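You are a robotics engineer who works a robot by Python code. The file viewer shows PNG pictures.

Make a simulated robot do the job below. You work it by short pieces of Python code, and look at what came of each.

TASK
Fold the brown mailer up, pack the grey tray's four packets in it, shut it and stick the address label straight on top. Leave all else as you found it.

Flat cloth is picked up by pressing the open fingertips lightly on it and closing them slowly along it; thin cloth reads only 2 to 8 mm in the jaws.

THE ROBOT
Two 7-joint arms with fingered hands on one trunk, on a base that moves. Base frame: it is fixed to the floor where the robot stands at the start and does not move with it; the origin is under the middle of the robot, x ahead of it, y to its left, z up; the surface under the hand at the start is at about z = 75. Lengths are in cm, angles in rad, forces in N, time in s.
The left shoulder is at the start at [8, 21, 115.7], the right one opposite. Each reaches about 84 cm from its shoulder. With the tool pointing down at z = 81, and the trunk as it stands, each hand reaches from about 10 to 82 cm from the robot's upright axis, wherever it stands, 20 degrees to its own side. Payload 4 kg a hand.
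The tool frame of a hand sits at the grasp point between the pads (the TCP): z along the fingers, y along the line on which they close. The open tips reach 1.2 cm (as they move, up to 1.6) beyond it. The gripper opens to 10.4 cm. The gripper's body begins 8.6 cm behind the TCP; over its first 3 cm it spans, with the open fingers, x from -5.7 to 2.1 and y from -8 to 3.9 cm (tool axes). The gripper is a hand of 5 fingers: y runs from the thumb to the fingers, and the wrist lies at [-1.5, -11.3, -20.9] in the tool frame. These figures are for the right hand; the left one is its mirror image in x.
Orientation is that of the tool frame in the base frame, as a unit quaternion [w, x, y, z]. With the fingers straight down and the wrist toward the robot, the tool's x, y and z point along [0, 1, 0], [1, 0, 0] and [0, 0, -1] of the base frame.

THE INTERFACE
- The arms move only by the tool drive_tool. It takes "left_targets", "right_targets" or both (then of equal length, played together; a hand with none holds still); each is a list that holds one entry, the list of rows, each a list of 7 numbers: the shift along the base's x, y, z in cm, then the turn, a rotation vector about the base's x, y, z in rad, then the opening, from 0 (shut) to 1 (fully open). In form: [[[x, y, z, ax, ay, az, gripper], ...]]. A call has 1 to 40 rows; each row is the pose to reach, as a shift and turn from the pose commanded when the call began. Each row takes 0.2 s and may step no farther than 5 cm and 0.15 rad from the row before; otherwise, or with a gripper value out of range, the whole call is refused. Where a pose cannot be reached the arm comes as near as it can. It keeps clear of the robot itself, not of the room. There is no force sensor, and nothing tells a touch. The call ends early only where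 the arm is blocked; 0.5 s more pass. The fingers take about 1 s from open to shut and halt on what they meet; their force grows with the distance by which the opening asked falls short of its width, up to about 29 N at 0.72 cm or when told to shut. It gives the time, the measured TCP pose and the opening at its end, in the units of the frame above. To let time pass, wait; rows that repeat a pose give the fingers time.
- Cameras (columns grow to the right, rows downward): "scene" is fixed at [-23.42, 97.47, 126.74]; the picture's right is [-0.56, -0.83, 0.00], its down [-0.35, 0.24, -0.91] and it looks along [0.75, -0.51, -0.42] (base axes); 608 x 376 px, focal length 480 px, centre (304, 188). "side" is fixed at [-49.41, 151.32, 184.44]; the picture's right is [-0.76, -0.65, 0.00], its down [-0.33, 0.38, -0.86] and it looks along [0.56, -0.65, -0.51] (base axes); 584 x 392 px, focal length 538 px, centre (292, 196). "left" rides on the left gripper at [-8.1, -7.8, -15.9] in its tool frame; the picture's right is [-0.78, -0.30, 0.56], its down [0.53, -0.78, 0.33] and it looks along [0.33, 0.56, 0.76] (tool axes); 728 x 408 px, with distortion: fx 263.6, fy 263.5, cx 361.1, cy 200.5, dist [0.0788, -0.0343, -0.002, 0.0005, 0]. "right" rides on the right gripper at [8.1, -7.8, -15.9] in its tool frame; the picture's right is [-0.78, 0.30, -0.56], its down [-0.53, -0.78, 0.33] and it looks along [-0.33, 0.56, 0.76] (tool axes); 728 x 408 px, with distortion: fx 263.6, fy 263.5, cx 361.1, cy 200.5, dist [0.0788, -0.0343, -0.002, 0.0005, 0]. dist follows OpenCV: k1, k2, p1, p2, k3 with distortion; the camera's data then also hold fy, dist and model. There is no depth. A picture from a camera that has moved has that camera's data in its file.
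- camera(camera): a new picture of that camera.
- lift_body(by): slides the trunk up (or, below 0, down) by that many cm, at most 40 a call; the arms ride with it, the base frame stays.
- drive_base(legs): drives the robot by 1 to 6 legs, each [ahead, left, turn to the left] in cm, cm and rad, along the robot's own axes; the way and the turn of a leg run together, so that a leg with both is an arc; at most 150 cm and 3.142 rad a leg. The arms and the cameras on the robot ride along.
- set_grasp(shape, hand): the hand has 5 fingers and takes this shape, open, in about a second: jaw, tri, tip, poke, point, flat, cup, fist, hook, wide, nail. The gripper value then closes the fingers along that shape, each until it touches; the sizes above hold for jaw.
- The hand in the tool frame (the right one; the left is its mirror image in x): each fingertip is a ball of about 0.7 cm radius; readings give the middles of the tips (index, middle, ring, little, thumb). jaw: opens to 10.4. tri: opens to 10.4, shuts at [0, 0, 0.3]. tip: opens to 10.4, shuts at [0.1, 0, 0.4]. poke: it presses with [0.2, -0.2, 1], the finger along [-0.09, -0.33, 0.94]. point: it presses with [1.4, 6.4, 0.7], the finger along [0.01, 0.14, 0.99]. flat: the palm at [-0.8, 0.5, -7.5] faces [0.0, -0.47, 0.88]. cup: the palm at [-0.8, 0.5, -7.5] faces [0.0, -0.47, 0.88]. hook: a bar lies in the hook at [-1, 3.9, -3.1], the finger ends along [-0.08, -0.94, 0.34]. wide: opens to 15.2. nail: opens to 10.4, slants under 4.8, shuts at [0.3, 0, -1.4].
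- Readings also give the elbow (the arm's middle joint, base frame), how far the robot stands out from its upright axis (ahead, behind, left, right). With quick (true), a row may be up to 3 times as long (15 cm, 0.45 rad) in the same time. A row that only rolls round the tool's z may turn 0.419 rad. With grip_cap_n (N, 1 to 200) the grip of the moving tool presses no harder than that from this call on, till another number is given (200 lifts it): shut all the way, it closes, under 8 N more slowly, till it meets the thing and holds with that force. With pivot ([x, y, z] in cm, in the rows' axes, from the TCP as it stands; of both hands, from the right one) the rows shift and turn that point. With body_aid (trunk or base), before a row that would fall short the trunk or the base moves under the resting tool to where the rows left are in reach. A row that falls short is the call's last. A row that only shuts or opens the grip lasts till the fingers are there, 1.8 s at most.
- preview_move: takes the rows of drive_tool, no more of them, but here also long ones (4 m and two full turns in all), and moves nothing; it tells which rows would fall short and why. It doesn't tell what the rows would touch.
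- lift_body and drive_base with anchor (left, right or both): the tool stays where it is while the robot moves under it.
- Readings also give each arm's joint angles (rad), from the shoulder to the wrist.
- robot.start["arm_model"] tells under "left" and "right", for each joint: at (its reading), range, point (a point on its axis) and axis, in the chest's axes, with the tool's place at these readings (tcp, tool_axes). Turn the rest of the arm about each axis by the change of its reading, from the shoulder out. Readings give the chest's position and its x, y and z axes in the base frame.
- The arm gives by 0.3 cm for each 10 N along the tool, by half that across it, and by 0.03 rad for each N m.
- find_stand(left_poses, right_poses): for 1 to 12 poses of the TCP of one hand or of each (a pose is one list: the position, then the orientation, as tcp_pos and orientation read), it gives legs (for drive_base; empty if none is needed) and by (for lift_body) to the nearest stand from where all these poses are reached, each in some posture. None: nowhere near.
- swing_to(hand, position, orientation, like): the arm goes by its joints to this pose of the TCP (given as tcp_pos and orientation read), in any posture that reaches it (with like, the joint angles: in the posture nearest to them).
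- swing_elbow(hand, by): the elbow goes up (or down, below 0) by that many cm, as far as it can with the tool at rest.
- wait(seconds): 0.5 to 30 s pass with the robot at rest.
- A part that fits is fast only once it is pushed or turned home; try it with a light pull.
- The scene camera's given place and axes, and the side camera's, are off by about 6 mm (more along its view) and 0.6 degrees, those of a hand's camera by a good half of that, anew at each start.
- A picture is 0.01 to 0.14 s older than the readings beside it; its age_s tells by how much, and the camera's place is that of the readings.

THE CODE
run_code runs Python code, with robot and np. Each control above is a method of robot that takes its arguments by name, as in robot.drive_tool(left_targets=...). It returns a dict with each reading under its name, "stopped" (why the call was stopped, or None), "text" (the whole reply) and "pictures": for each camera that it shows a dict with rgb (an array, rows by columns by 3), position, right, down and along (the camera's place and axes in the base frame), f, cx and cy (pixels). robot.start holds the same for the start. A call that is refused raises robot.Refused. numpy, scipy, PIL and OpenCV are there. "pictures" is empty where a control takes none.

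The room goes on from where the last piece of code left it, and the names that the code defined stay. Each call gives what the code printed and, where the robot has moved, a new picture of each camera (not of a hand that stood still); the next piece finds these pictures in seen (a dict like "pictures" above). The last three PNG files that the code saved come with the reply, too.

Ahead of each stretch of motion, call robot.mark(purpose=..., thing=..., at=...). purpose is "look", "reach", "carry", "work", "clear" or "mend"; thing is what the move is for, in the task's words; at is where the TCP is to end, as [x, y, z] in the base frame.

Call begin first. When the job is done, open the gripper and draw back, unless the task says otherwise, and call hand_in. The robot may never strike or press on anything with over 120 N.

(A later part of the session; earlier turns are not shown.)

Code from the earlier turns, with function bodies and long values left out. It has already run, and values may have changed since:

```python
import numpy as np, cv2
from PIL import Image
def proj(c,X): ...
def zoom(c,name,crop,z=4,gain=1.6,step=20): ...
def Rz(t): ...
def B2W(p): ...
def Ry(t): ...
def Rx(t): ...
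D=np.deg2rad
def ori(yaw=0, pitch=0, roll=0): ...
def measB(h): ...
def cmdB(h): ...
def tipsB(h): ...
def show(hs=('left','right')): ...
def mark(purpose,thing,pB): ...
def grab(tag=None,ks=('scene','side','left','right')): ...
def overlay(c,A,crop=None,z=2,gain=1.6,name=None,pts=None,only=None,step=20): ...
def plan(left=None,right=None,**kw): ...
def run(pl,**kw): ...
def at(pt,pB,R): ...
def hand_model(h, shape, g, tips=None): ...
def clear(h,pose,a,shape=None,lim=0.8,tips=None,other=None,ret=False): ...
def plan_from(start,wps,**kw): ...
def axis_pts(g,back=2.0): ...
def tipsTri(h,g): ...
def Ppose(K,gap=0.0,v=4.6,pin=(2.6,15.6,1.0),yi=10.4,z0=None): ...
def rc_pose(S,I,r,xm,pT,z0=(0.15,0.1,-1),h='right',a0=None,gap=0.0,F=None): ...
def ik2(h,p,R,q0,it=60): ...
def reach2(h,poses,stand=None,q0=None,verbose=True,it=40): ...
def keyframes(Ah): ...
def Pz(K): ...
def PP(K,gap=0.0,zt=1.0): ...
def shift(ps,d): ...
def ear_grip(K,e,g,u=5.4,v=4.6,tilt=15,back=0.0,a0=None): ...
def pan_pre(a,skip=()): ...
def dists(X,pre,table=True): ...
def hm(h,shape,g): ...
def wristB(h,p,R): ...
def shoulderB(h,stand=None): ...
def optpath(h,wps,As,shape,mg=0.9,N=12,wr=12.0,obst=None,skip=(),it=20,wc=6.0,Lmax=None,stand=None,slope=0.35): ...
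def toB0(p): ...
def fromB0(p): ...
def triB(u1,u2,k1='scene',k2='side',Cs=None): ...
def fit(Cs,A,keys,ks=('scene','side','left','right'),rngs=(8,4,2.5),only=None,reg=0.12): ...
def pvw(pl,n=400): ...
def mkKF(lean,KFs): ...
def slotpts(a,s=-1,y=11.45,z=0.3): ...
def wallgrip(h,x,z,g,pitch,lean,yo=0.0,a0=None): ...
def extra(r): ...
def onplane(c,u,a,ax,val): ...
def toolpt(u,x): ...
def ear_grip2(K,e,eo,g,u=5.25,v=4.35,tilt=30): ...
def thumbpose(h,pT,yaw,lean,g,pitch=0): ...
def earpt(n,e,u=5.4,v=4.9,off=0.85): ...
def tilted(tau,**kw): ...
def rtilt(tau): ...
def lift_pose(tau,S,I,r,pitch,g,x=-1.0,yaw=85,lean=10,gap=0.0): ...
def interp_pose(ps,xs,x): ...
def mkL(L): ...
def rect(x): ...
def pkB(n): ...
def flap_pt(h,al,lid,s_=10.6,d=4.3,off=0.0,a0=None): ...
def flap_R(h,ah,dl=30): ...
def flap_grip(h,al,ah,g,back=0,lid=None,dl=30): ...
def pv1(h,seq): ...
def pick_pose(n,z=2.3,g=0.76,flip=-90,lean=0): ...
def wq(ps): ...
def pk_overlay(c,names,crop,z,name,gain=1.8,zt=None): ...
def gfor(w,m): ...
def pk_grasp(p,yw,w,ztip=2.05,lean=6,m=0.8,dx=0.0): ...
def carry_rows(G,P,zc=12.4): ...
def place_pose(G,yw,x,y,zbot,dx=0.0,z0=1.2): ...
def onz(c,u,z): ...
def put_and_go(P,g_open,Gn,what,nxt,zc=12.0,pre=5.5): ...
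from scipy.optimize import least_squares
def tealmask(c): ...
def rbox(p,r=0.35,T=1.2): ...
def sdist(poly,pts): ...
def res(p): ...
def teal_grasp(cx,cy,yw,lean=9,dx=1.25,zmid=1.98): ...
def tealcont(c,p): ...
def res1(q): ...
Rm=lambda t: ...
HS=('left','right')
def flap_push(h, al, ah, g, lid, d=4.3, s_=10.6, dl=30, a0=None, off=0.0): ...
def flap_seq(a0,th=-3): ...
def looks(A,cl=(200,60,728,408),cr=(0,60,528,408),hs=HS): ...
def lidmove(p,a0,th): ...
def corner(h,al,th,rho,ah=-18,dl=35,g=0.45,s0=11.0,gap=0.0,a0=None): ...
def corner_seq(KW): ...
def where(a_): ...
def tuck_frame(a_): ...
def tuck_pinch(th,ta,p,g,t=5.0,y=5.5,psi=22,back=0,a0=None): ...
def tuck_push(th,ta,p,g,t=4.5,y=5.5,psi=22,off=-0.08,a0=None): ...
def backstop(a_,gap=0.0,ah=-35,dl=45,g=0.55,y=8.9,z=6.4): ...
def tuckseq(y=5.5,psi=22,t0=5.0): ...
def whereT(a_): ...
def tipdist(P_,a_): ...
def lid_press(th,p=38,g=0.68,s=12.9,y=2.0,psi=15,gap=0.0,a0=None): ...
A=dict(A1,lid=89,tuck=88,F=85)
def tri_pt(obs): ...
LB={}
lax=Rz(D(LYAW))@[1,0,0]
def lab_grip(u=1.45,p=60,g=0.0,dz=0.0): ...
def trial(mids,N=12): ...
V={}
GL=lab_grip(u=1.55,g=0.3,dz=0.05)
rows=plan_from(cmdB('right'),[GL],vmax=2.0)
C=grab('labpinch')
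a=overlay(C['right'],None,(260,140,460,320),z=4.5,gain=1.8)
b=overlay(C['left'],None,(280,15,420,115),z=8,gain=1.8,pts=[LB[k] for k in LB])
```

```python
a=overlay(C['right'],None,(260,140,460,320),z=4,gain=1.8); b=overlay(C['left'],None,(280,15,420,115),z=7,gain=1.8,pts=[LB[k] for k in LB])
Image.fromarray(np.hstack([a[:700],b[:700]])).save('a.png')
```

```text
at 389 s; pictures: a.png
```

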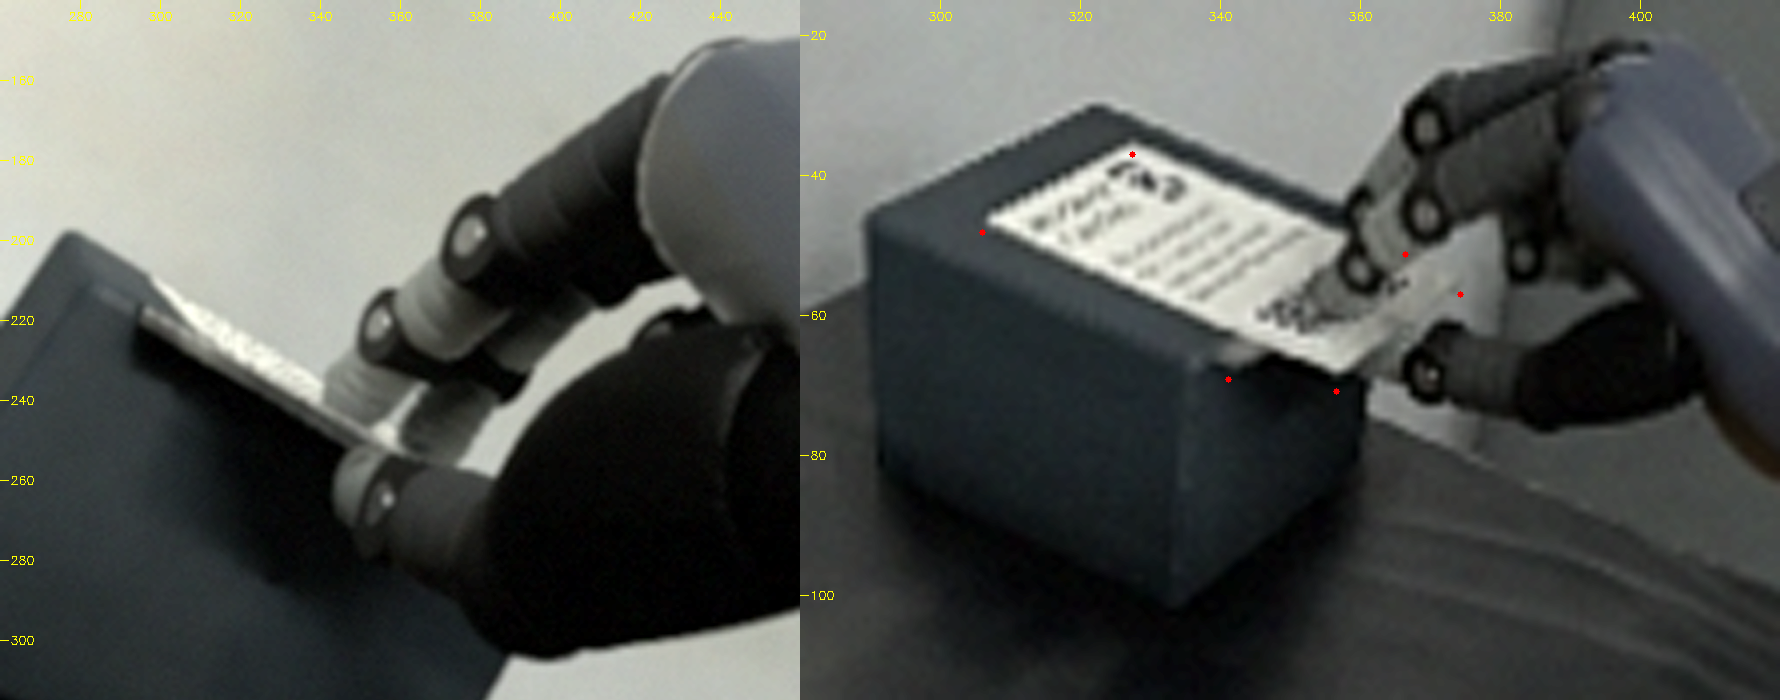

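```python
cur=cmdB('right')
P1=shift(cur,-lax*2.5+[0,0,1.5])
mark('work','address label',cur[0]-lax*10+[0,0,7])
r=run({'right':plan_from(cur,[P1],vmax=0.8)}); show(('right',))
C=grab('labpull1')
def lablook(crl=(280,10,430,120),crr=(240,120,460,320),zl=6,zr=3.4):
    a=overlay(C['right'],None,crr,z=zr,gain=1.8); b=overlay(C['left'],None,crl,z=zl,gain=1.8)
    h=max(a.shape[0],b.shape[0]); Image.fromarray(np.hstack([np.pad(i,((0,h-i.shape[0]),(0,0),(0,0))) for i in(a,b)])).save('a.png')
lablook()
```

```text
right tri tcpB [ 23.14 -23.98   9.24] err [0.   0.09 0.01] rot err [ 0.001 -0.     0.003] w 0.0
   tips tool [[0.86, 0.18, 0.32], [-0.94, 0.28, 0.36], [-2.51, -0.56, -6.46], [-3.75, -0.65, -6.95], [0.03, -0.83, 0.23]]
   tips B [[23.37, -23.07, 9.24], [23.72, -24.84, 9.3], [17.69, -27.32, 11.98], [17.4, -28.61, 12.15], [22.92, -23.98, 8.41]]
   q [0.117, 0.454, 0.417, 1.019, 1.866, -0.548, -2.047] elbowB [-28.7 -18.3  11.9]
base [-50.6   0.3] 0.131 chest z 114.79 t 390.5
at 391 s; pictures: scene, right, side, a.png
```

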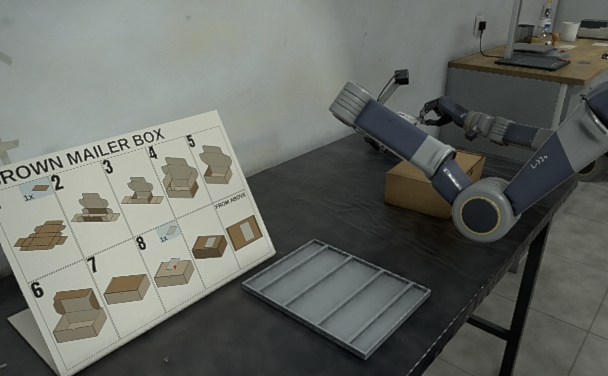

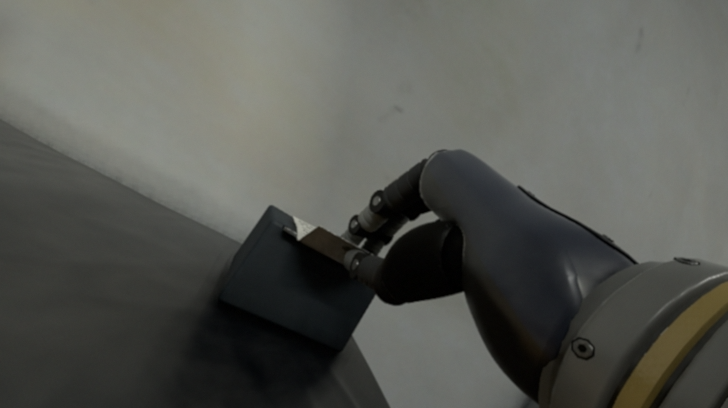

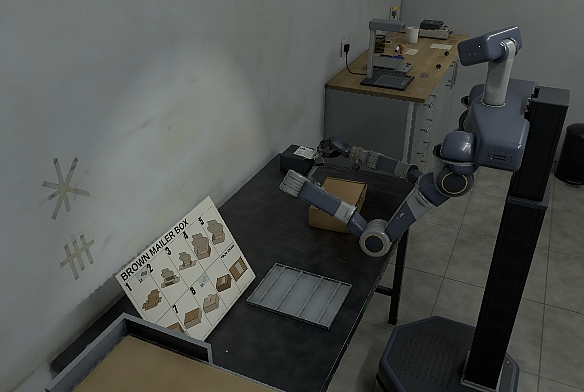

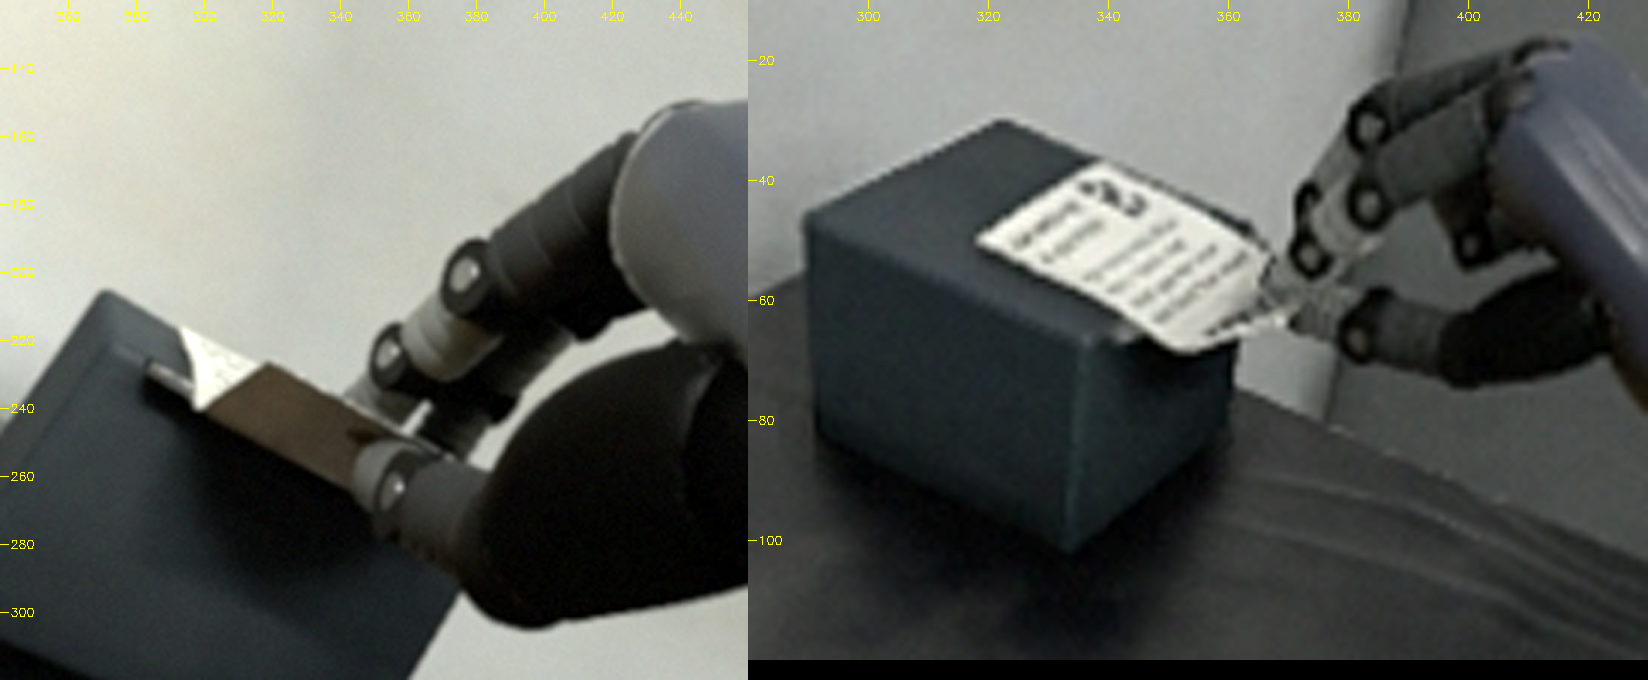

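```python
cur=cmdB('right')
P2=shift(cur,-lax*2.5+[0,0,3.5]); P3=shift(cur,-lax*8+[0,3.0,9.5])
rows=plan_from(cur,[P2,P3],vmax=2.0)
if pvw({'right':rows},30):
    mark('carry','address label',[-4,0,10])
    r=run({'right':rows}); show(('right',))
    C=grab('labfree')
    lablook((300,0,480,130),(200,140,460,380),5.5,3.0)
    a=overlay(C['scene'],None,(380,40,500,160),z=6,gain=1.7); b=overlay(C['side'],None,(290,105,370,185),z=9,gain=1.7)
    Image.fromarray(np.hstack([a,b])).save('b.png')
```

```text
every row is in reach
right fi
right tri tcpB [ 15.12 -22.23  18.52] err [-0.1  -0.02 -0.21] rot err [ 0.    -0.001  0.001] w 0.0
   tips tool [[0.9, 0.21, 0.43], [-0.94, 0.28, 0.36], [-2.42, -0.56, -6.52], [-3.71, -0.47, -7.11], [0.03, -0.83, 0.23]]
   tips B [[15.46, -21.27, 18.49], [15.7, -23.09, 18.58], [9.6, -25.47, 21.29], [9.32, -26.82, 21.66], [14.9, -22.23, 17.69]]
   q [0.133, 0.208, 0.274, 1.62, 1.269, -0.435, -1.246] elbowB [-35.9 -18.8  10. ]
base [-50.6   0.3] 0.131 chest z 114.79 t 392.5
at 392 s; pictures: scene, right, side, a.png, b.png
```

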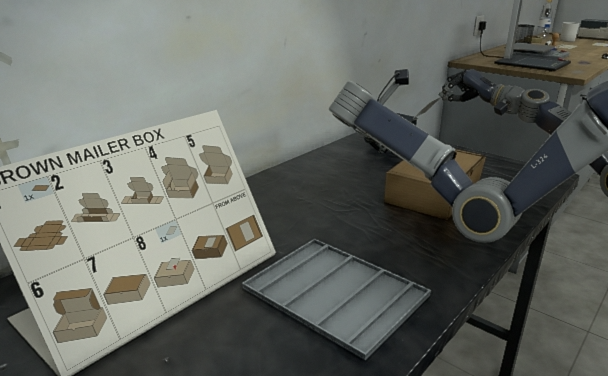

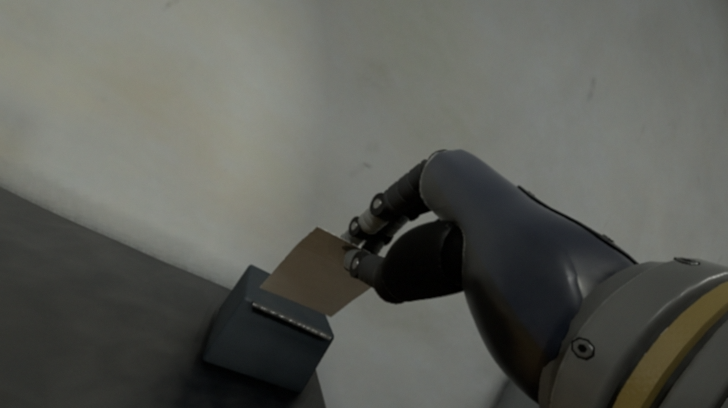

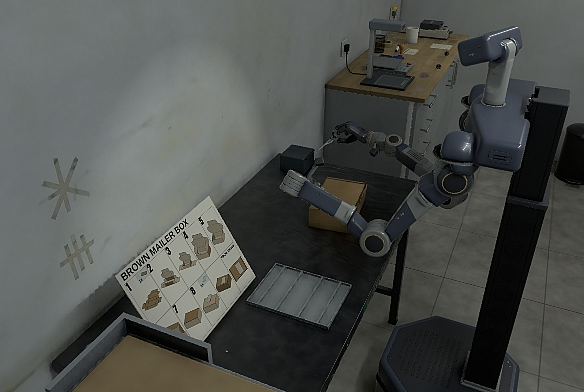

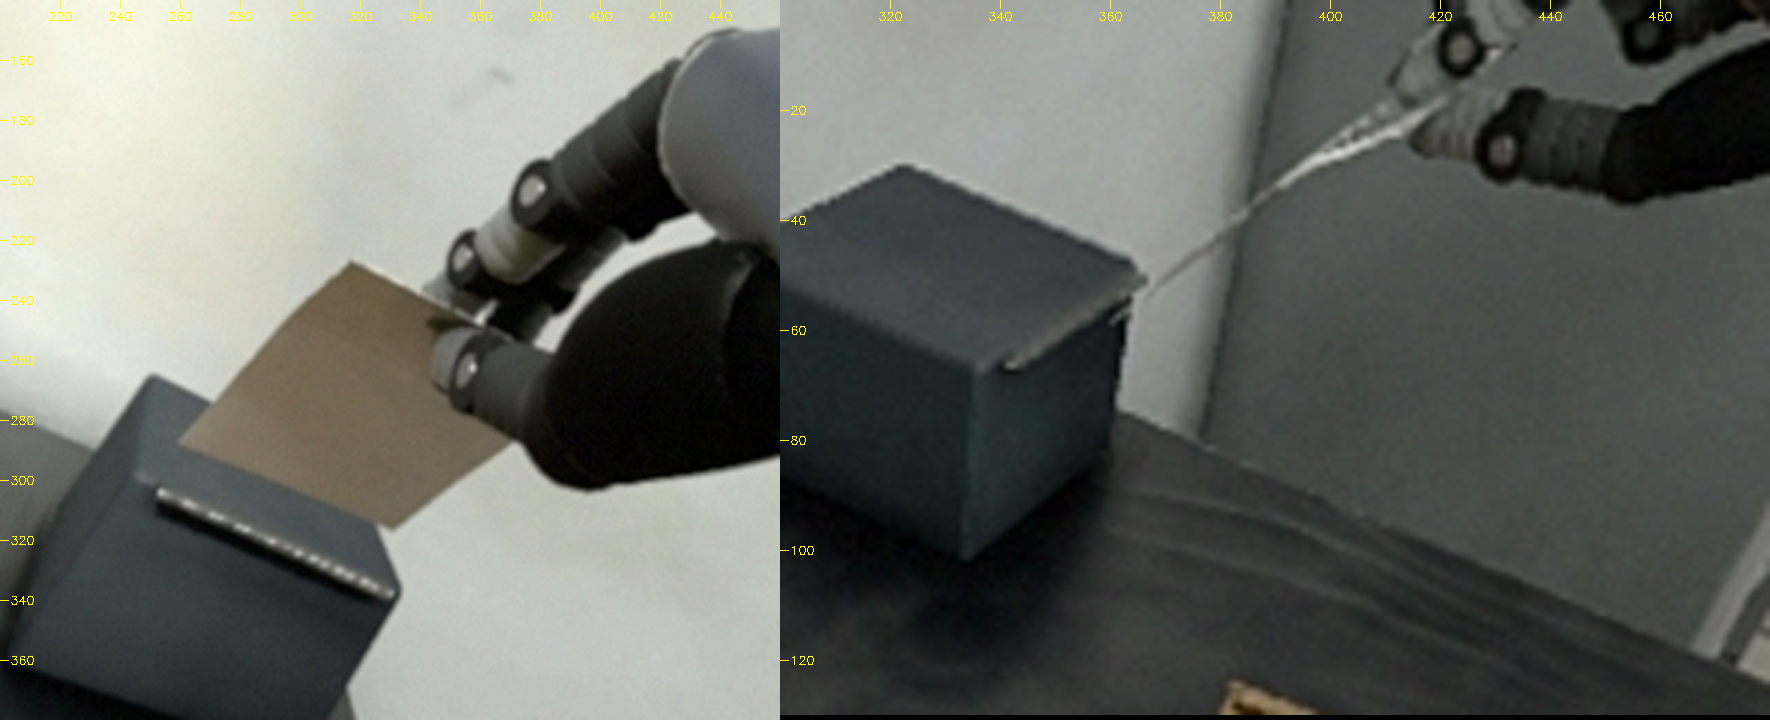

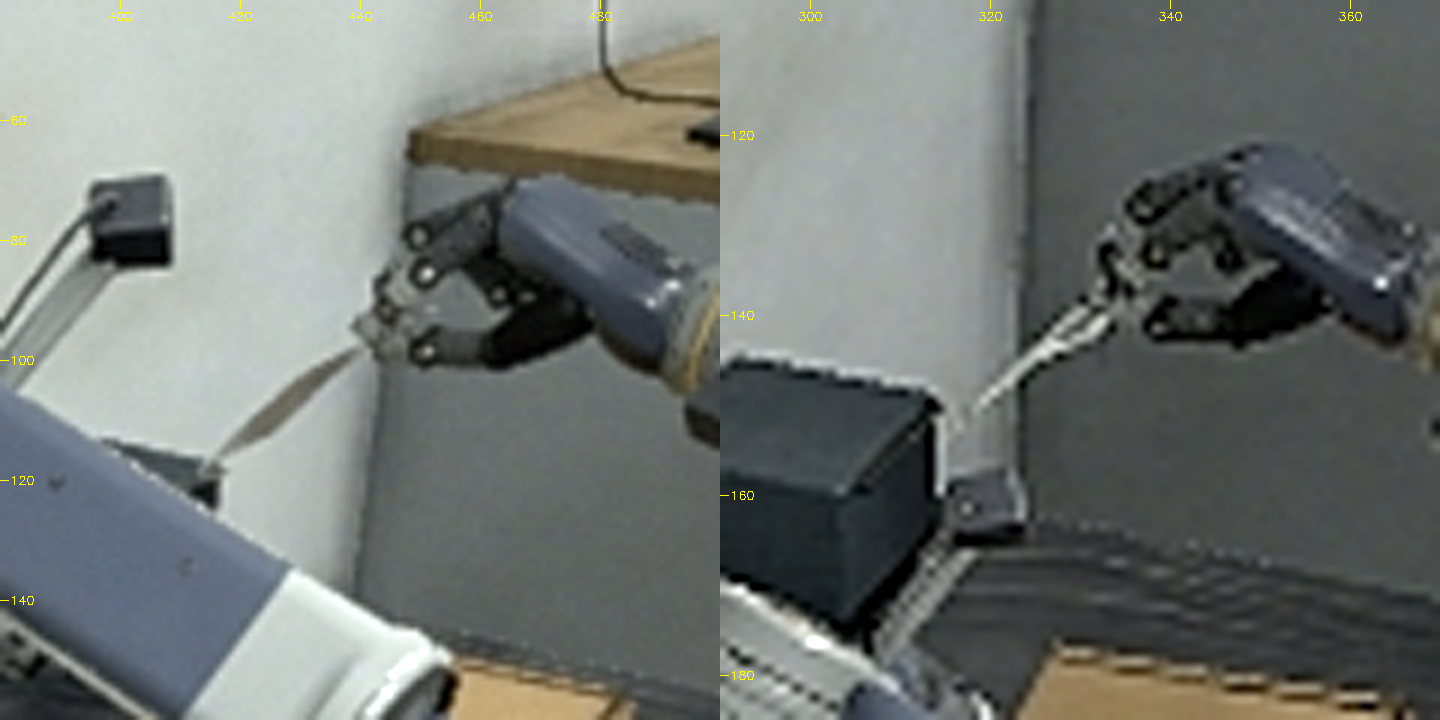

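```python
LL,LW=11.6,7.7
def lab_pts(q,pose,uv):
    u0,v0,yw,rl,a1,k1,k2=q; p,R=pose[:2]
    base=p+R@[0,-0.3,0.33]; out=[]
    hd=np.arctan2(R[1,2],R[0,2]); pit=np.degrees(np.arctan2(R[2,1],np.hypot(R[0,1],R[1,1])))
    Rb=Rz(hd)@Ry(D(a1+60-pit))@Rz(D(yw))@Rx(D(rl))
    for u,v in uv:
        x=np.array([min(u,3.87)-u0,v-v0,0.])
        if u>3.87: x+=Ry(D(k1))@[min(u,7.73)-3.87,0,0]
        if u>7.73: x+=Ry(D(k1+k2))@[u-7.73,0,0]
        out.append(base+Rb@x)
    return np.array(out)
cr,clf=C['right'],C['left']; pose=measB('right')
def pl_dist(c,pts,uv):
    P_=proj(c,B2W(pts)); a,b=P_[:-1],P_[1:]; t=np.clip(((uv-a)*(b-a)).sum(1)/((b-a)**2).sum(1),0,1); return np.linalg.norm(a+t[:,None]*(b-a)-uv,axis=1).min()
us=[0,3.87,7.73,LL]
def res(q):
    K_=lab_pts(q,pose,[(0,LW/2),(LL,LW/2),(LL,-LW/2)])
    r_=[(proj(cr,B2W(K_))-np.array([[317,226.7],[259.5,287.3],[331,316.5]])).ravel(),0.4*(proj(clf,B2W(K_[1:]))-np.array([[360.5,59.8],[367,55.5]])).ravel()]
    le=lab_pts(q,pose,[(u,LW/2) for u in us]); re=lab_pts(q,pose,[(u,-LW/2) for u in us]); ne=lab_pts(q,pose,[(0,LW/2),(0,0),(0,-LW/2)])
    r_.append([pl_dist(cr,le,np.array(x)) for x in((303,238.3),(291,250),(275,269))]+[pl_dist(cr,re,np.array(x)) for x in((370,288.7),(350,302))]+[pl_dist(cr,ne,np.array((347,241.3)))])
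    r_.append([(q[0]-1.4)*2,q[1]*1,q[3]*0.1]); return np.concatenate(r_)
s=least_squares(res,[1.4,0,0,0,35,8,3]); QL=s.x; print(np.round(QL,2),np.round(s.fun,1))
K_=lab_pts(QL,pose,[(0,LW/2),(0,-LW/2),(LL,LW/2),(LL,-LW/2)]); print(np.round(K_,2))
e=K_[2]-K_[3]; print('far edge yaw',np.degrees(np.arctan2(e[1],e[0]))-90,'dz',e[2]); e=(K_[2]+K_[3]-K_[0]-K_[1]); print('axis yaw',np.degrees(np.arctan2(e[1],e[0])))
im=zoom(cr,None,(230,200,410,340),5,1.8,20)
poly=lab_pts(QL,pose,[(u,LW/2) for u in us]+[(u,-LW/2) for u in us[::-1]]); cv2.polylines(im,[np.round((proj(cr,B2W(poly))-[230,200])*5).astype(np.int32)],True,(0,255,255),1,cv2.LINE_AA)
b=zoom(clf,None,(295,110,495,350),3,1.8,20)
Image.fromarray(np.hstack([im,b[:700]])).save('a.png')
A1=fit(C,dict(A,lid=89,K=91.5),['dx','dy','yaw'],rngs=(4,2),only=['SL','SR','floor','K','rL','rR','lid'])
A2=fit(C,A1,['dx','dy','yaw'],ks=('left',),rngs=(4,2),only=['SL','SR','floor','K','rL','rR','lid'])
```

```text
[ 0.64  0.09 -3.3  -1.46 35.77 11.86  1.96] [ 0.1 -0.6 -0.3 -0.1 -0.7  0.1 -1.2  0.7  4.4 -3.8  0.3  0.4  0.2  0.2
  0.1  0.6 -1.5  0.1 -0.1]
[[ 14.32 -18.52  18.26]
 [ 15.18 -26.16  18.68]
 [ 22.57 -18.03  10.22]
 [ 23.43 -25.67  10.64]]
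far edge yaw 6.416004021049645 dz -0.41805951020816856
axis yaw 3.3850768687278903
{'dx': 0.17, 'dy': 0.77, 'yaw': 14.26} {'scene': (115, 0.43), 'side': (176, 0.38), 'left': (92, 0.54), 'right': (0, None)}
{'dx': 0.19, 'dy': 0.8, 'yaw': 14.39} {'left': (95, 0.76)}
at 392 s; pictures: a.png
```

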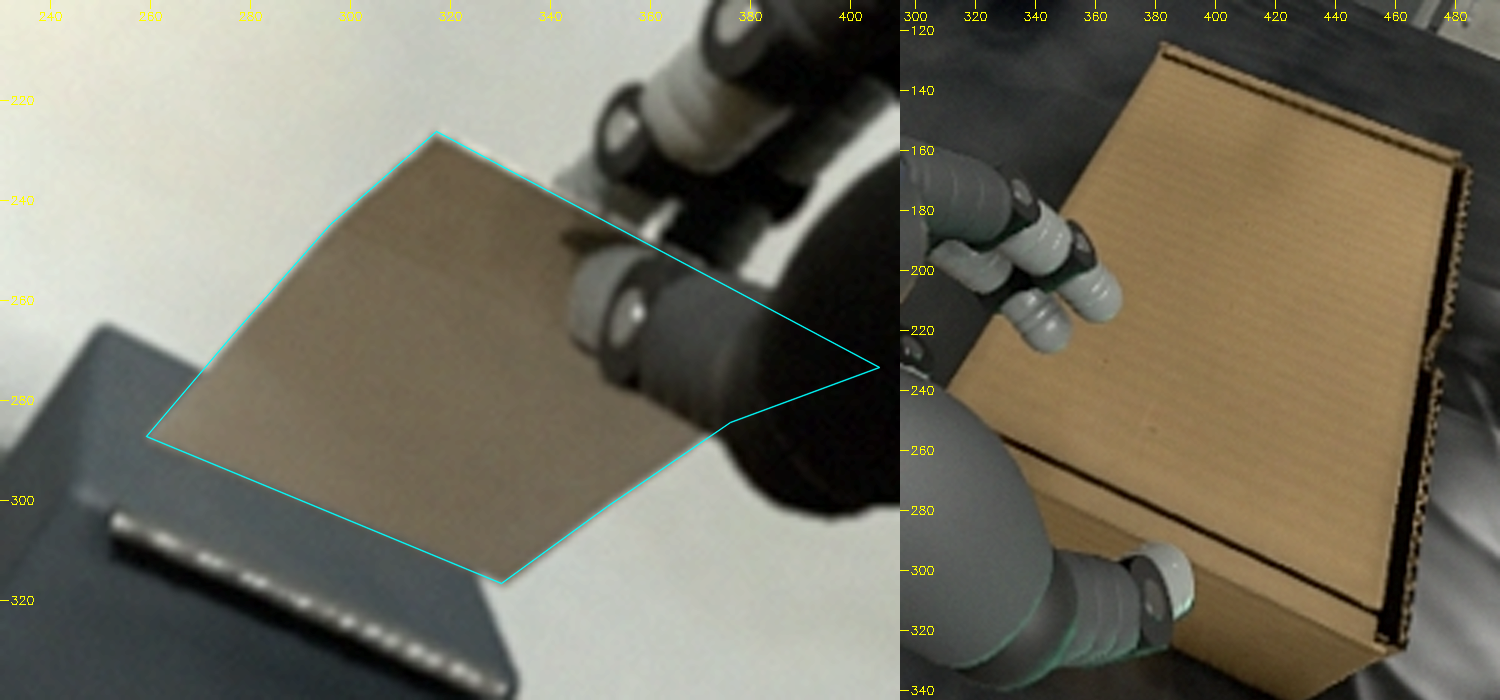

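```python
A=dict(A1,lid=89,K=91.5,dx=0.18,dy=0.79,yaw=14.3)
def bx(p,a_=None):
    a_=a_ or A; return Rz(D(a_['yaw']))@np.array(p,float)+[a_['dx'],a_['dy'],0]
def unbx(p,a_=None):
    a_=a_ or A; return (np.array(p,float)-[a_['dx'],a_['dy'],0])@Rz(D(a_['yaw']))
Rr=ori(A['yaw']+2.3,60,0)
far=lab_pts(QL,(np.zeros(3),Rr),[(LL,0)])[0]
HOV=(bx([5.7,0,8.3+1.3])-far,Rr,0.0); print(np.round(unbx(HOV[0]),2))
Rl=ori(-90+A['yaw'],0,0)
LW_=(bx([4.2,10.5,13.5]),Rl,0.36)
curR=cmdB('right'); cl=cmdB('left')
mR=interp_pose([curR,HOV],[0,1],0.5); mR=(np.array([6.0,-9.5,19.3]),mR[1],0.0)
mL=interp_pose([cl,LW_],[0,1],0.5); mL=shift(mL,[0,1.0,0.8])
pl=plan(left=[mL,LW_],right=[mR,HOV],vmax=2.8,wmax=0.13); print(len(pl['left']))
for i in range(len(pl['left'])):
    s_=clear('left',pl['left'][i],A,lim=1.0,tips=tipsTri('left',pl['left'][i][2]),other=(pl['right'][i],'nail'))+clear('right',pl['right'][i],A,lim=1.0,tips=tipsTri('right',0))
    nm,cc,rr=hand_model('left','tri',pl['left'][i][2],tipsTri('left',pl['left'][i][2])); X=pl['left'][i][0]+cc@pl['left'][i][1].T
    Lp=lab_pts(QL,pl['right'][i],[(u,v) for u in np.linspace(0,LL,6) for v in(-3.85,0,3.85)])
    print(i,s_,'label-left %.1f'%(np.linalg.norm(X[:,None]-Lp[None],axis=-1)-rr[:,None]).min(),'zmin %.1f'%Lp[:,2].min())
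fin={'right':[(bx([-5.0,0,9.9]),Rr,0.0)],'left':[(bx([4.2,0,9.3]),Rl,0.36)]}
pvw({h:pl[h]+fin[h] for h in HS},400)
```

```text
[-2.17  0.44 17.7 ]
12
0  label-left 30.2 zmin 10.5
1  label-left 27.5 zmin 10.6
2  label-left 24.7 zmin 10.7
3  label-left 22.0 zmin 10.8
4  label-left 19.3 zmin 10.9
5  label-left 16.5 zmin 10.9
6  label-left 13.8 zmin 10.8
7  label-left 11.0 zmin 10.5
8  label-left 8.2 zmin 10.2
9  label-left 5.7 zmin 9.9
10  label-left 3.4 zmin 9.6
11  label-left 2.5 zmin 9.4
every row is in reach
left fingertips at the last pose, as now bent (base frame): [[54.1, 7.2, 83.8], [55.8, 7.8, 83.8], [55.7, 12.3, 89.7], [56.6, 12.9, 90.4], [52.3, 14.1, 83.9]]
right fingertips at the last pose, as now bent (base frame): [[45.1, 8.4, 84.9], [45.9, 6.8, 84.9], [40.8, 2.7, 87.7], [40.7, 1.4, 87.9], [44.9, 7.3, 84.1]]
at 392 s; pictures: scene, side
```

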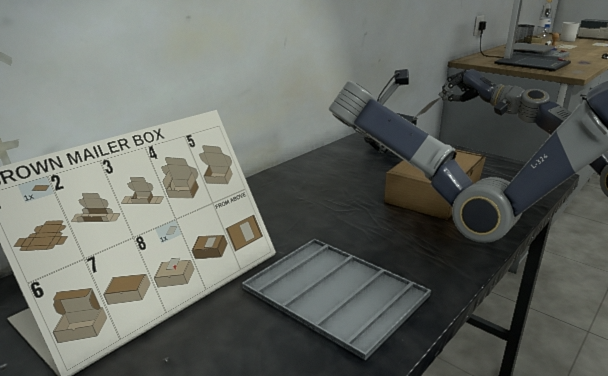

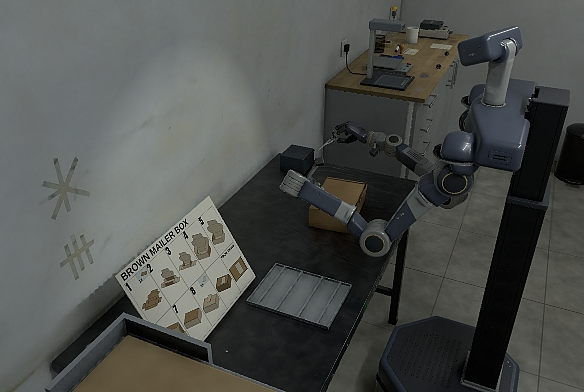

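```python
HOV=shift(HOV,[0,0,0.4]); mR=shift(mR,[0,0,0.4])
pl=plan(left=[mL,LW_],right=[mR,HOV],vmax=2.6,wmax=0.13)
mark('carry','address label',bx([-5,0,9.8]))
r=run(pl); show()
C=grab('labhover')
def labdraw(c,crop,z,pose,q,gain=1.6,tgt=True):
    im=overlay(c,A,crop,z,gain,only=['lid'])
    f=lambda P_:np.round((proj(c,B2W(P_))-crop[:2])*z).astype(np.int32)
    if pose is not None: cv2.polylines(im,[f(lab_pts(q,pose,[(u,LW/2) for u in us]+[(u,-LW/2) for u in us[::-1]]))],True,(255,255,0),1,cv2.LINE_AA)
    if tgt:
        cs=np.array([bx([x,y,8.3]) for x,y in((-5.9,3.85),(5.7,3.85),(5.7,-3.85),(-5.9,-3.85))])
        cv2.polylines(im,[f(np.vstack([np.linspace(a,b,6) for a,b in zip(cs,np.roll(cs,-1,0))]))],True,(255,60,60),1,cv2.LINE_AA)
    return im
Image.fromarray(labdraw(C['left'],(240,20,728,400),2.6,measB('right'),QL)).save('a.png')
Image.fromarray(labdraw(C['right'],(140,130,500,408),3,measB('right'),QL)).save('b.png')
```

```text
left tri tcpB [ 1.53 12.02 13.47] err [-0.13  0.02 -0.03] rot err [ 0.    -0.    -0.002] w 3.78
   tips tool [[-0.86, 2.65, 0.41], [0.93, 2.58, 0.44], [2.52, -0.67, -5.63], [3.57, -0.93, -6.18], [0.0, -2.58, 0.3]]
   tips B [[1.34, 9.24, 13.06], [3.06, 9.75, 13.03], [3.8, 13.29, 19.1], [4.76, 13.8, 19.65], [0.89, 14.52, 13.17]]
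   q [0.176, 0.876, -0.489, 1.267, 0.988, -1.693, -0.929] elbowB [-25.2  29.7  19.1]
right tri tcpB [-2.24  0.85 18.14] err [-0.21  0.17  0.04] rot err [-0.005  0.003  0.002] w 0.0
   tips tool [[0.9, 0.21, 0.43], [-0.94, 0.28, 0.36], [-2.42, -0.56, -6.52], [-3.71, -0.47, -7.11], [0.03, -0.83, 0.23]]
   tips B [[-2.04, 1.85, 18.1], [-1.54, 0.08, 18.2], [-7.21, -3.16, 20.95], [-7.29, -4.52, 21.33], [-2.46, 0.81, 17.31]]
   q [0.55, -0.422, -0.792, 2.018, -0.246, -0.014, -0.058] elbowB [-53.3 -15.2  12.9]
base [-50.6   0.3] 0.131 chest z 114.73 t 395.9
at 396 s; pictures: scene, right, left, side, a.png, b.png
```

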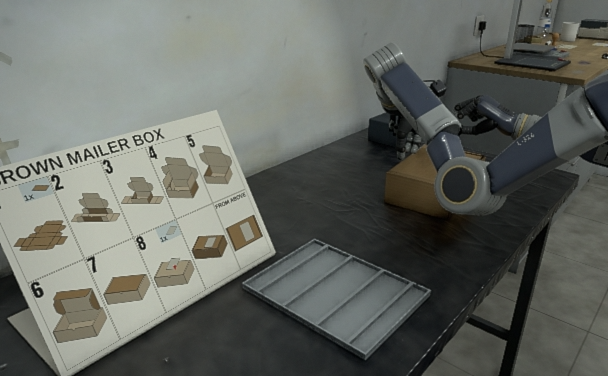

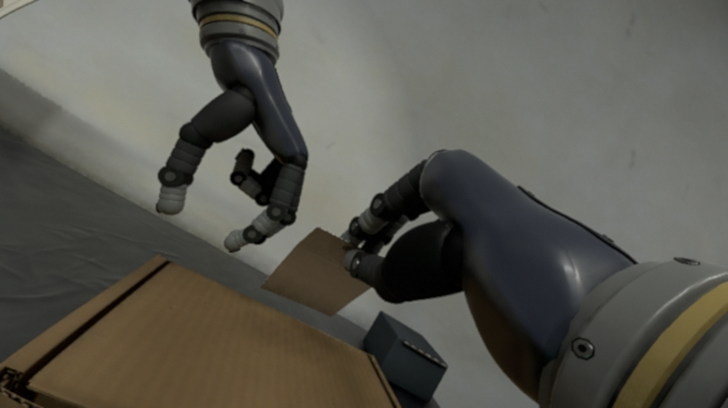

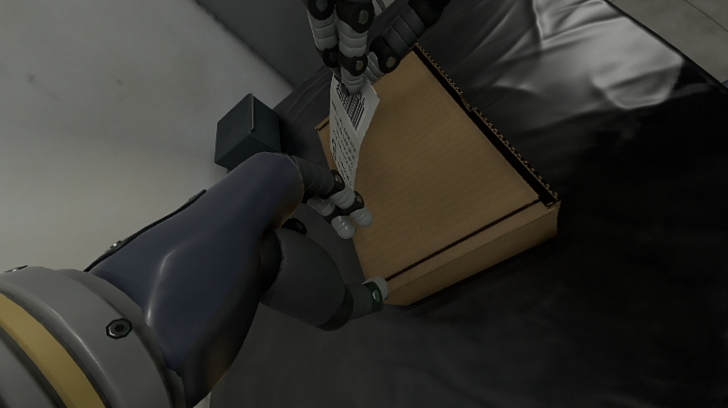

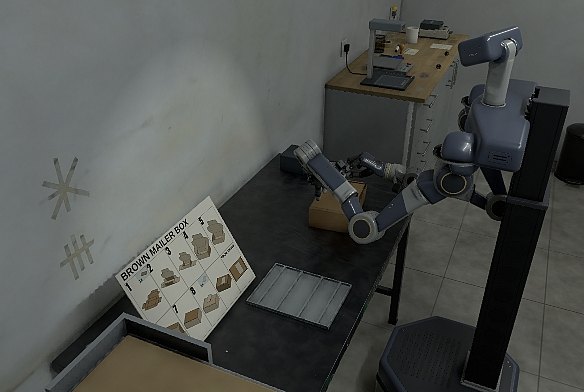

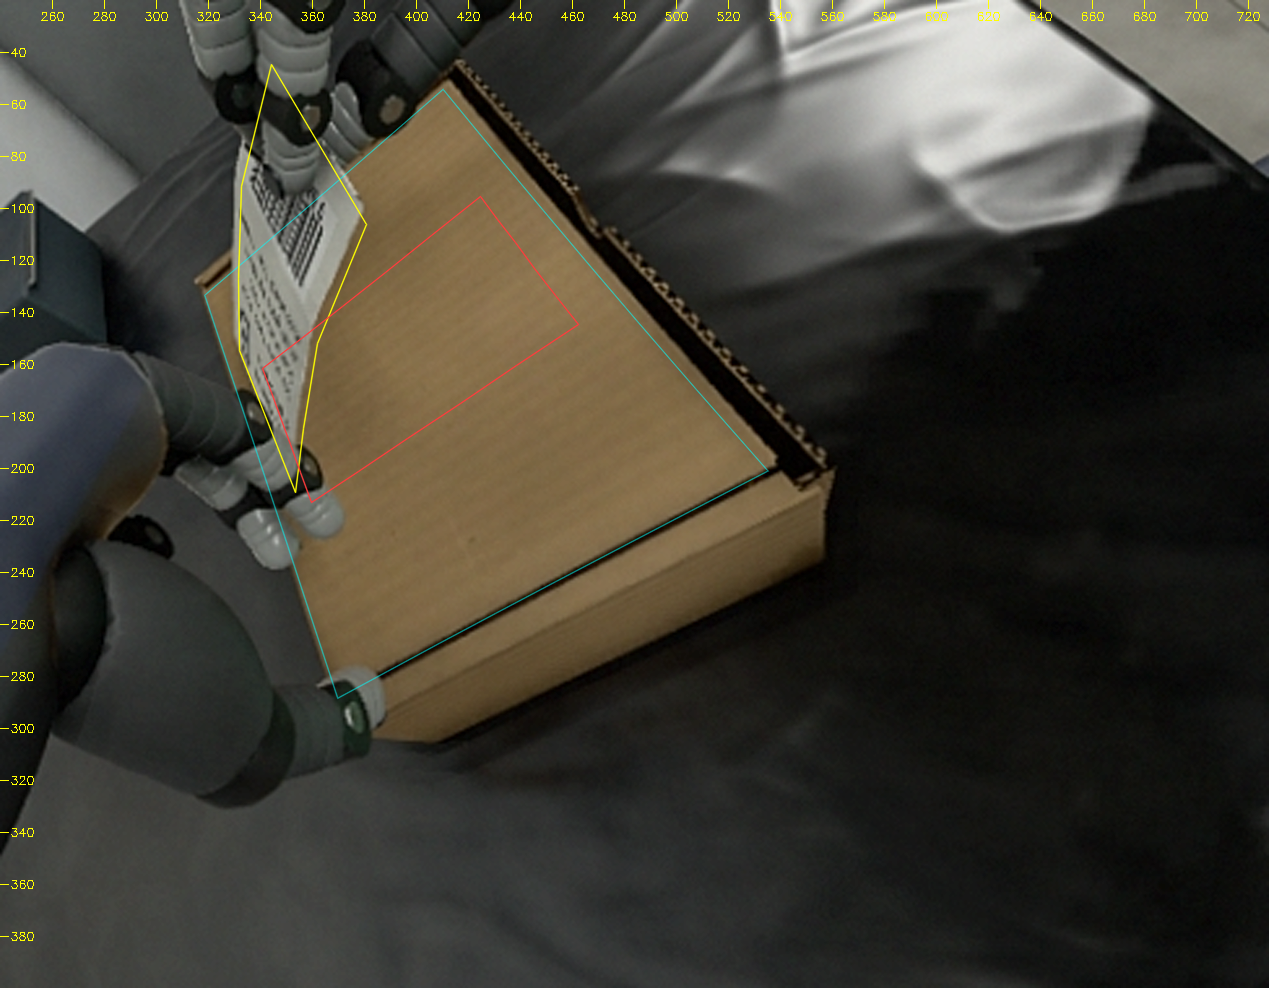

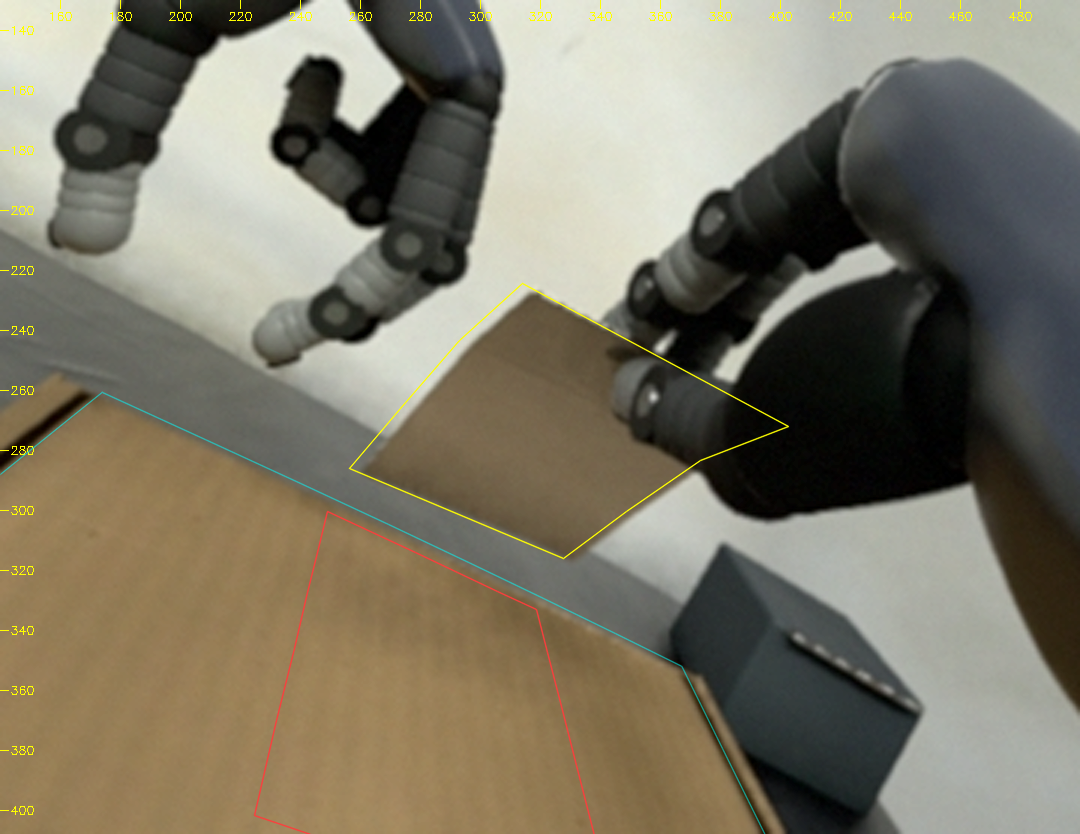

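```python
a=zoom(C['left'],None,(305,50,405,215),5.5,1.9,10); b=zoom(C['right'],None,(245,210,390,375),5.5,1.9,10)
Image.fromarray(np.hstack([a[:900],b[:900]])).save('a.png')
```

```text
at 396 s; pictures: a.png
```

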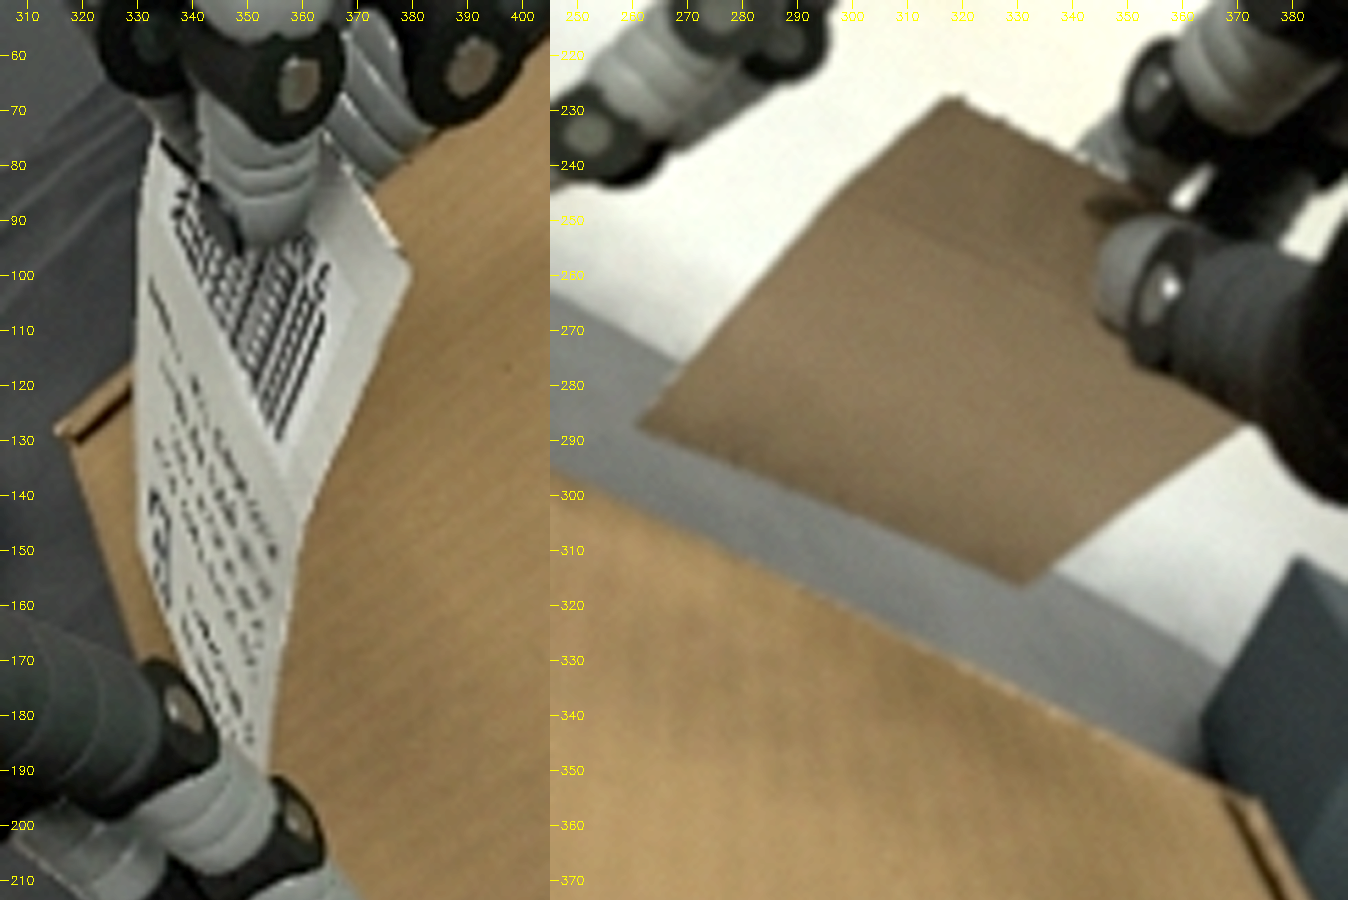

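```python
cr,clf=C['right'],C['left']; pose=measB('right')
for nme,o in{'NL':[(cr,(317.7,227.3)),(clf,(380,98.5))],'kinkL':[(cr,(295.5,246.5)),(clf,(360,145))],'FR':[(cr,(331.3,317)),(clf,(330.3,150))],'boxRR':[(cr,(373.7,355.5)),(clf,(314.7,128.3))]}.items():
    p_,e=tri_pt(o); print(nme,np.round(unbx(p_),2),e)
def res(x):
    q=np.r_[0.8,0,x[:5]]; ps=(pose[0]+x[5:8],pose[1])
    K_=lab_pts(q,ps,[(0,LW/2),(LL,LW/2),(LL,-LW/2)])
    r_=[(proj(cr,B2W(K_))-np.array([[317.7,227.3],[260,287.5],[331.3,317]])).ravel(),(proj(clf,B2W(K_[[0,2]]))-np.array([[380,98.5],[330.3,150]])).ravel()]
    le=lab_pts(q,ps,[(u,LW/2) for u in us]); re=lab_pts(q,ps,[(u,-LW/2) for u in us]); ne=lab_pts(q,ps,[(0,LW/2),(0,0),(0,-LW/2)]); fe=lab_pts(q,ps,[(LL,LW/2),(LL,0),(LL,-LW/2)])
    r_.append([pl_dist(cr,le,np.array(x_)) for x_ in((295.5,246.5),(275,270))]+[pl_dist(cr,re,np.array(x_)) for x_ in((371,287.5),(350,302.5))]+[pl_dist(cr,ne,np.array((345,241)))])
    r_.append([pl_dist(clf,le,np.array(x_)) for x_ in((360,145),(353.8,189))]+[pl_dist(clf,re,np.array(x_)) for x_ in((330,120),(330.5,88),(333,74))]+[pl_dist(clf,fe,np.array((337.5,168))),pl_dist(clf,ne,np.array((365,76)))])
    r_.append(x[5:8]*0.5); return np.concatenate(r_)
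s=least_squares(res,np.r_[QL[2:],0,0,0]); x=s.x; print(np.round(x,2),np.round(s.fun,1))
Q2=np.r_[0.8,0,x[:5]]; ps2=(pose[0]+x[5:8],pose[1])
K_=np.array([unbx(p) for p in lab_pts(Q2,ps2,[(0,LW/2),(0,-LW/2),(LL,LW/2),(LL,-LW/2)])]); print(np.round(K_,2))
e=K_[2]-K_[3]; print('far edge yaw',np.degrees(np.arctan2(e[1],e[0]))-90,'dz',e[2]); e=(K_[2]+K_[3]-K_[0]-K_[1]); print('axis yaw',np.degrees(np.arctan2(e[1],e[0])))
print('pinch (box)',np.round(unbx(tipsB('right')[[0,1,4]]),2))
for k in('left','right'): fit(C,A,['dx','dy','yaw'],ks=(k,),rngs=(4,2),only=['SL','SR','floor','K','rL','rR','lid','F'] if k=='right' else ['SL','SR','floor','K','rL','rR','lid'])
```

```text
NL [-2.94  4.07 17.94] [0.12, 0.12]
kinkL [ 0.24  3.93 15.65] [0.19, 0.19]
FR [ 5.42 -4.05 10.39] [0.09, 0.09]
boxRR [  7.81 -12.39   7.96] [0.15, 0.15]
[-3.080e+00 -2.050e+00  3.250e+01  1.599e+01  2.670e+00  1.200e-01
 -4.500e-01  1.000e-02] [ 1.8 -0.4  0.7 -0.2  0.4 -0.5  0.7  1.9  0.7  1.   0.3  0.2  0.1  0.1
  0.5  0.1  0.4  0.3  0.6  0.7  0.5  0.5  0.1 -0.2  0. ]
[[-2.92  4.05 17.93]
 [-2.81 -3.63 18.39]
 [ 5.3   3.69  9.93]
 [ 5.41 -4.   10.38]]
far edge yaw 0.7791467914339734 dz -0.4551850318618129
axis yaw -2.524887946129046
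pinch (box) [[-1.89  1.57 18.1 ]
 [-1.84 -0.27 18.2 ]
 [-2.55  0.67 17.31]]
{'dx': 0.17, 'dy': 0.67, 'yaw': 14.45} {'left': (66, 0.5)}
{'dx': -0.9, 'dy': 0.6, 'yaw': 14.54} {'right': (54, 0.13)}
at 396 s; pictures: none, as the robot has not moved
```

```python
from scipy.optimize import minimize
a1=32.5; seg=LL/3; Kk=19.6/D(16)
def chain(k,h):
    an=D(a1)+np.r_[0,np.cumsum(k)]; ln=np.array([seg-0.8,seg,seg])
    return np.cumsum(ln*np.cos(an)),h-np.cumsum(ln*np.sin(an))
def extent(h,k0):
    E=lambda k:(lambda z:0.5*Kk*(k@k)+seg*((z[0]+z[1])/2+(z[1]+z[2])/2))(chain(k,h)[1])
    s=minimize(E,k0,constraints={'type':'ineq','fun':lambda k:chain(k,h)[1][1:]},method='SLSQP'); x_,z_=chain(s.x,h); return x_[-1],z_,s.x
k0=np.array([0.28,0.06]); tab=[]
for h in(9.4,7.5,6.5,5.5,4.5,3.5,2.6,1.8):
    e,z_,k0=extent(h,k0); tab.append((h,e)); print(h,round(e,2),np.round(z_,2))
Rb=Rz(D(A['yaw'])); curR=cmdB('right')
Rn=Rb@Rz(D(-0.8))@Rx(D(3.3))@Rb.T@curR[1]
pin_t=np.array([0,-0.3,0.33])
pin_model=unbx(ps2[0]+ps2[1]@pin_t); pin_cmd=unbx(curR[0]+curR[1]@pin_t); off=pin_cmd-pin_model; print('model pinch',np.round(pin_model,2),'offset',np.round(off,2))
ZL=8.25
WP=[(at(pin_t,bx(np.array([5.75-e,0.0,ZL+h])+off),Rn),Rn,0.0) for h,e in tab[1:]]
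print([np.round(unbx(p[0]),2).tolist() for p in WP])
rows=plan_from(curR,WP,vmax=1.2,wmax=0.05); print(len(rows))
print(clear('right',WP[-1],A,lim=1.2,tips=tipsTri('right',0),other=(cmdB('left'),'tri')), np.round(wristB('right',*WP[-1][:2]),1))
if pvw({'right':rows},30):
    mark('carry','address label',WP[-1][0])
    r=run({'right':rows}); show(('right',))
    C=grab('lablaid')
    Image.fromarray(labdraw(C['left'],(290,30,580,320),3.4,None,QL)).save('a.png')
    Image.fromarray(labdraw(C['right'],(200,120,480,340),3.4,None,QL,tgt=False)).save('b.png')
```

```text
9.4 7.53 [7.75 4.86 1.81]
7.5 7.64 [5.85 3.   0.  ]
6.5 8.61 [4.85 2.39 0.  ]
5.5 9.28 [3.85 1.77 0.  ]
4.5 9.75 [2.85 1.15 0.  ]
3.5 10.05 [1.85 0.53 0.  ]
2.6 10.2 [ 0.95 -0.   -0.  ]
1.8 10.32 [ 0.15 -0.   -0.  ]
model pinch [-2.19  0.19 17.73] offset [ 0.15  0.25 -0.06]
[[-1.87, 0.23, 16.12], [-2.84, 0.23, 15.12], [-3.52, 0.23, 14.12], [-3.98, 0.23, 13.12], [-4.28, 0.23, 12.12], [-4.43, 0.23, 11.22], [-4.55, 0.23, 10.42]]
9
thT-lid:0.7 thM-lid:0.9 thP-lid:0.9 thP-tuck:1.2 [-26.7  -8.1  10.9]
every row is in reach
right fi
right tri tcpB [-4.41 -0.02 10.38] err [-0.12  0.09 -0.04] rot err [-0.007 -0.001  0.003] w 0.0
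   tips tool [[0.9, 0.21, 0.43], [-0.94, 0.28, 0.36], [-2.42, -0.56, -6.52], [-3.71, -0.47, -7.11], [0.03, -0.83, 0.23]]
   tips B [[-4.2, 0.97, 10.39], [-3.72, -0.81, 10.4], [-9.41, -4.11, 13.02], [-9.49, -5.5, 13.33], [-4.64, -0.01, 9.55]]
   q [0.41, -0.503, -0.576, 1.822, -0.22, 0.302, 0.002] elbowB [-55.7 -16.3  14.1]
base [-50.6   0.3] 0.131 chest z 114.73 t 398.1
at 398 s; pictures: scene, right, side, a.png, b.png
```

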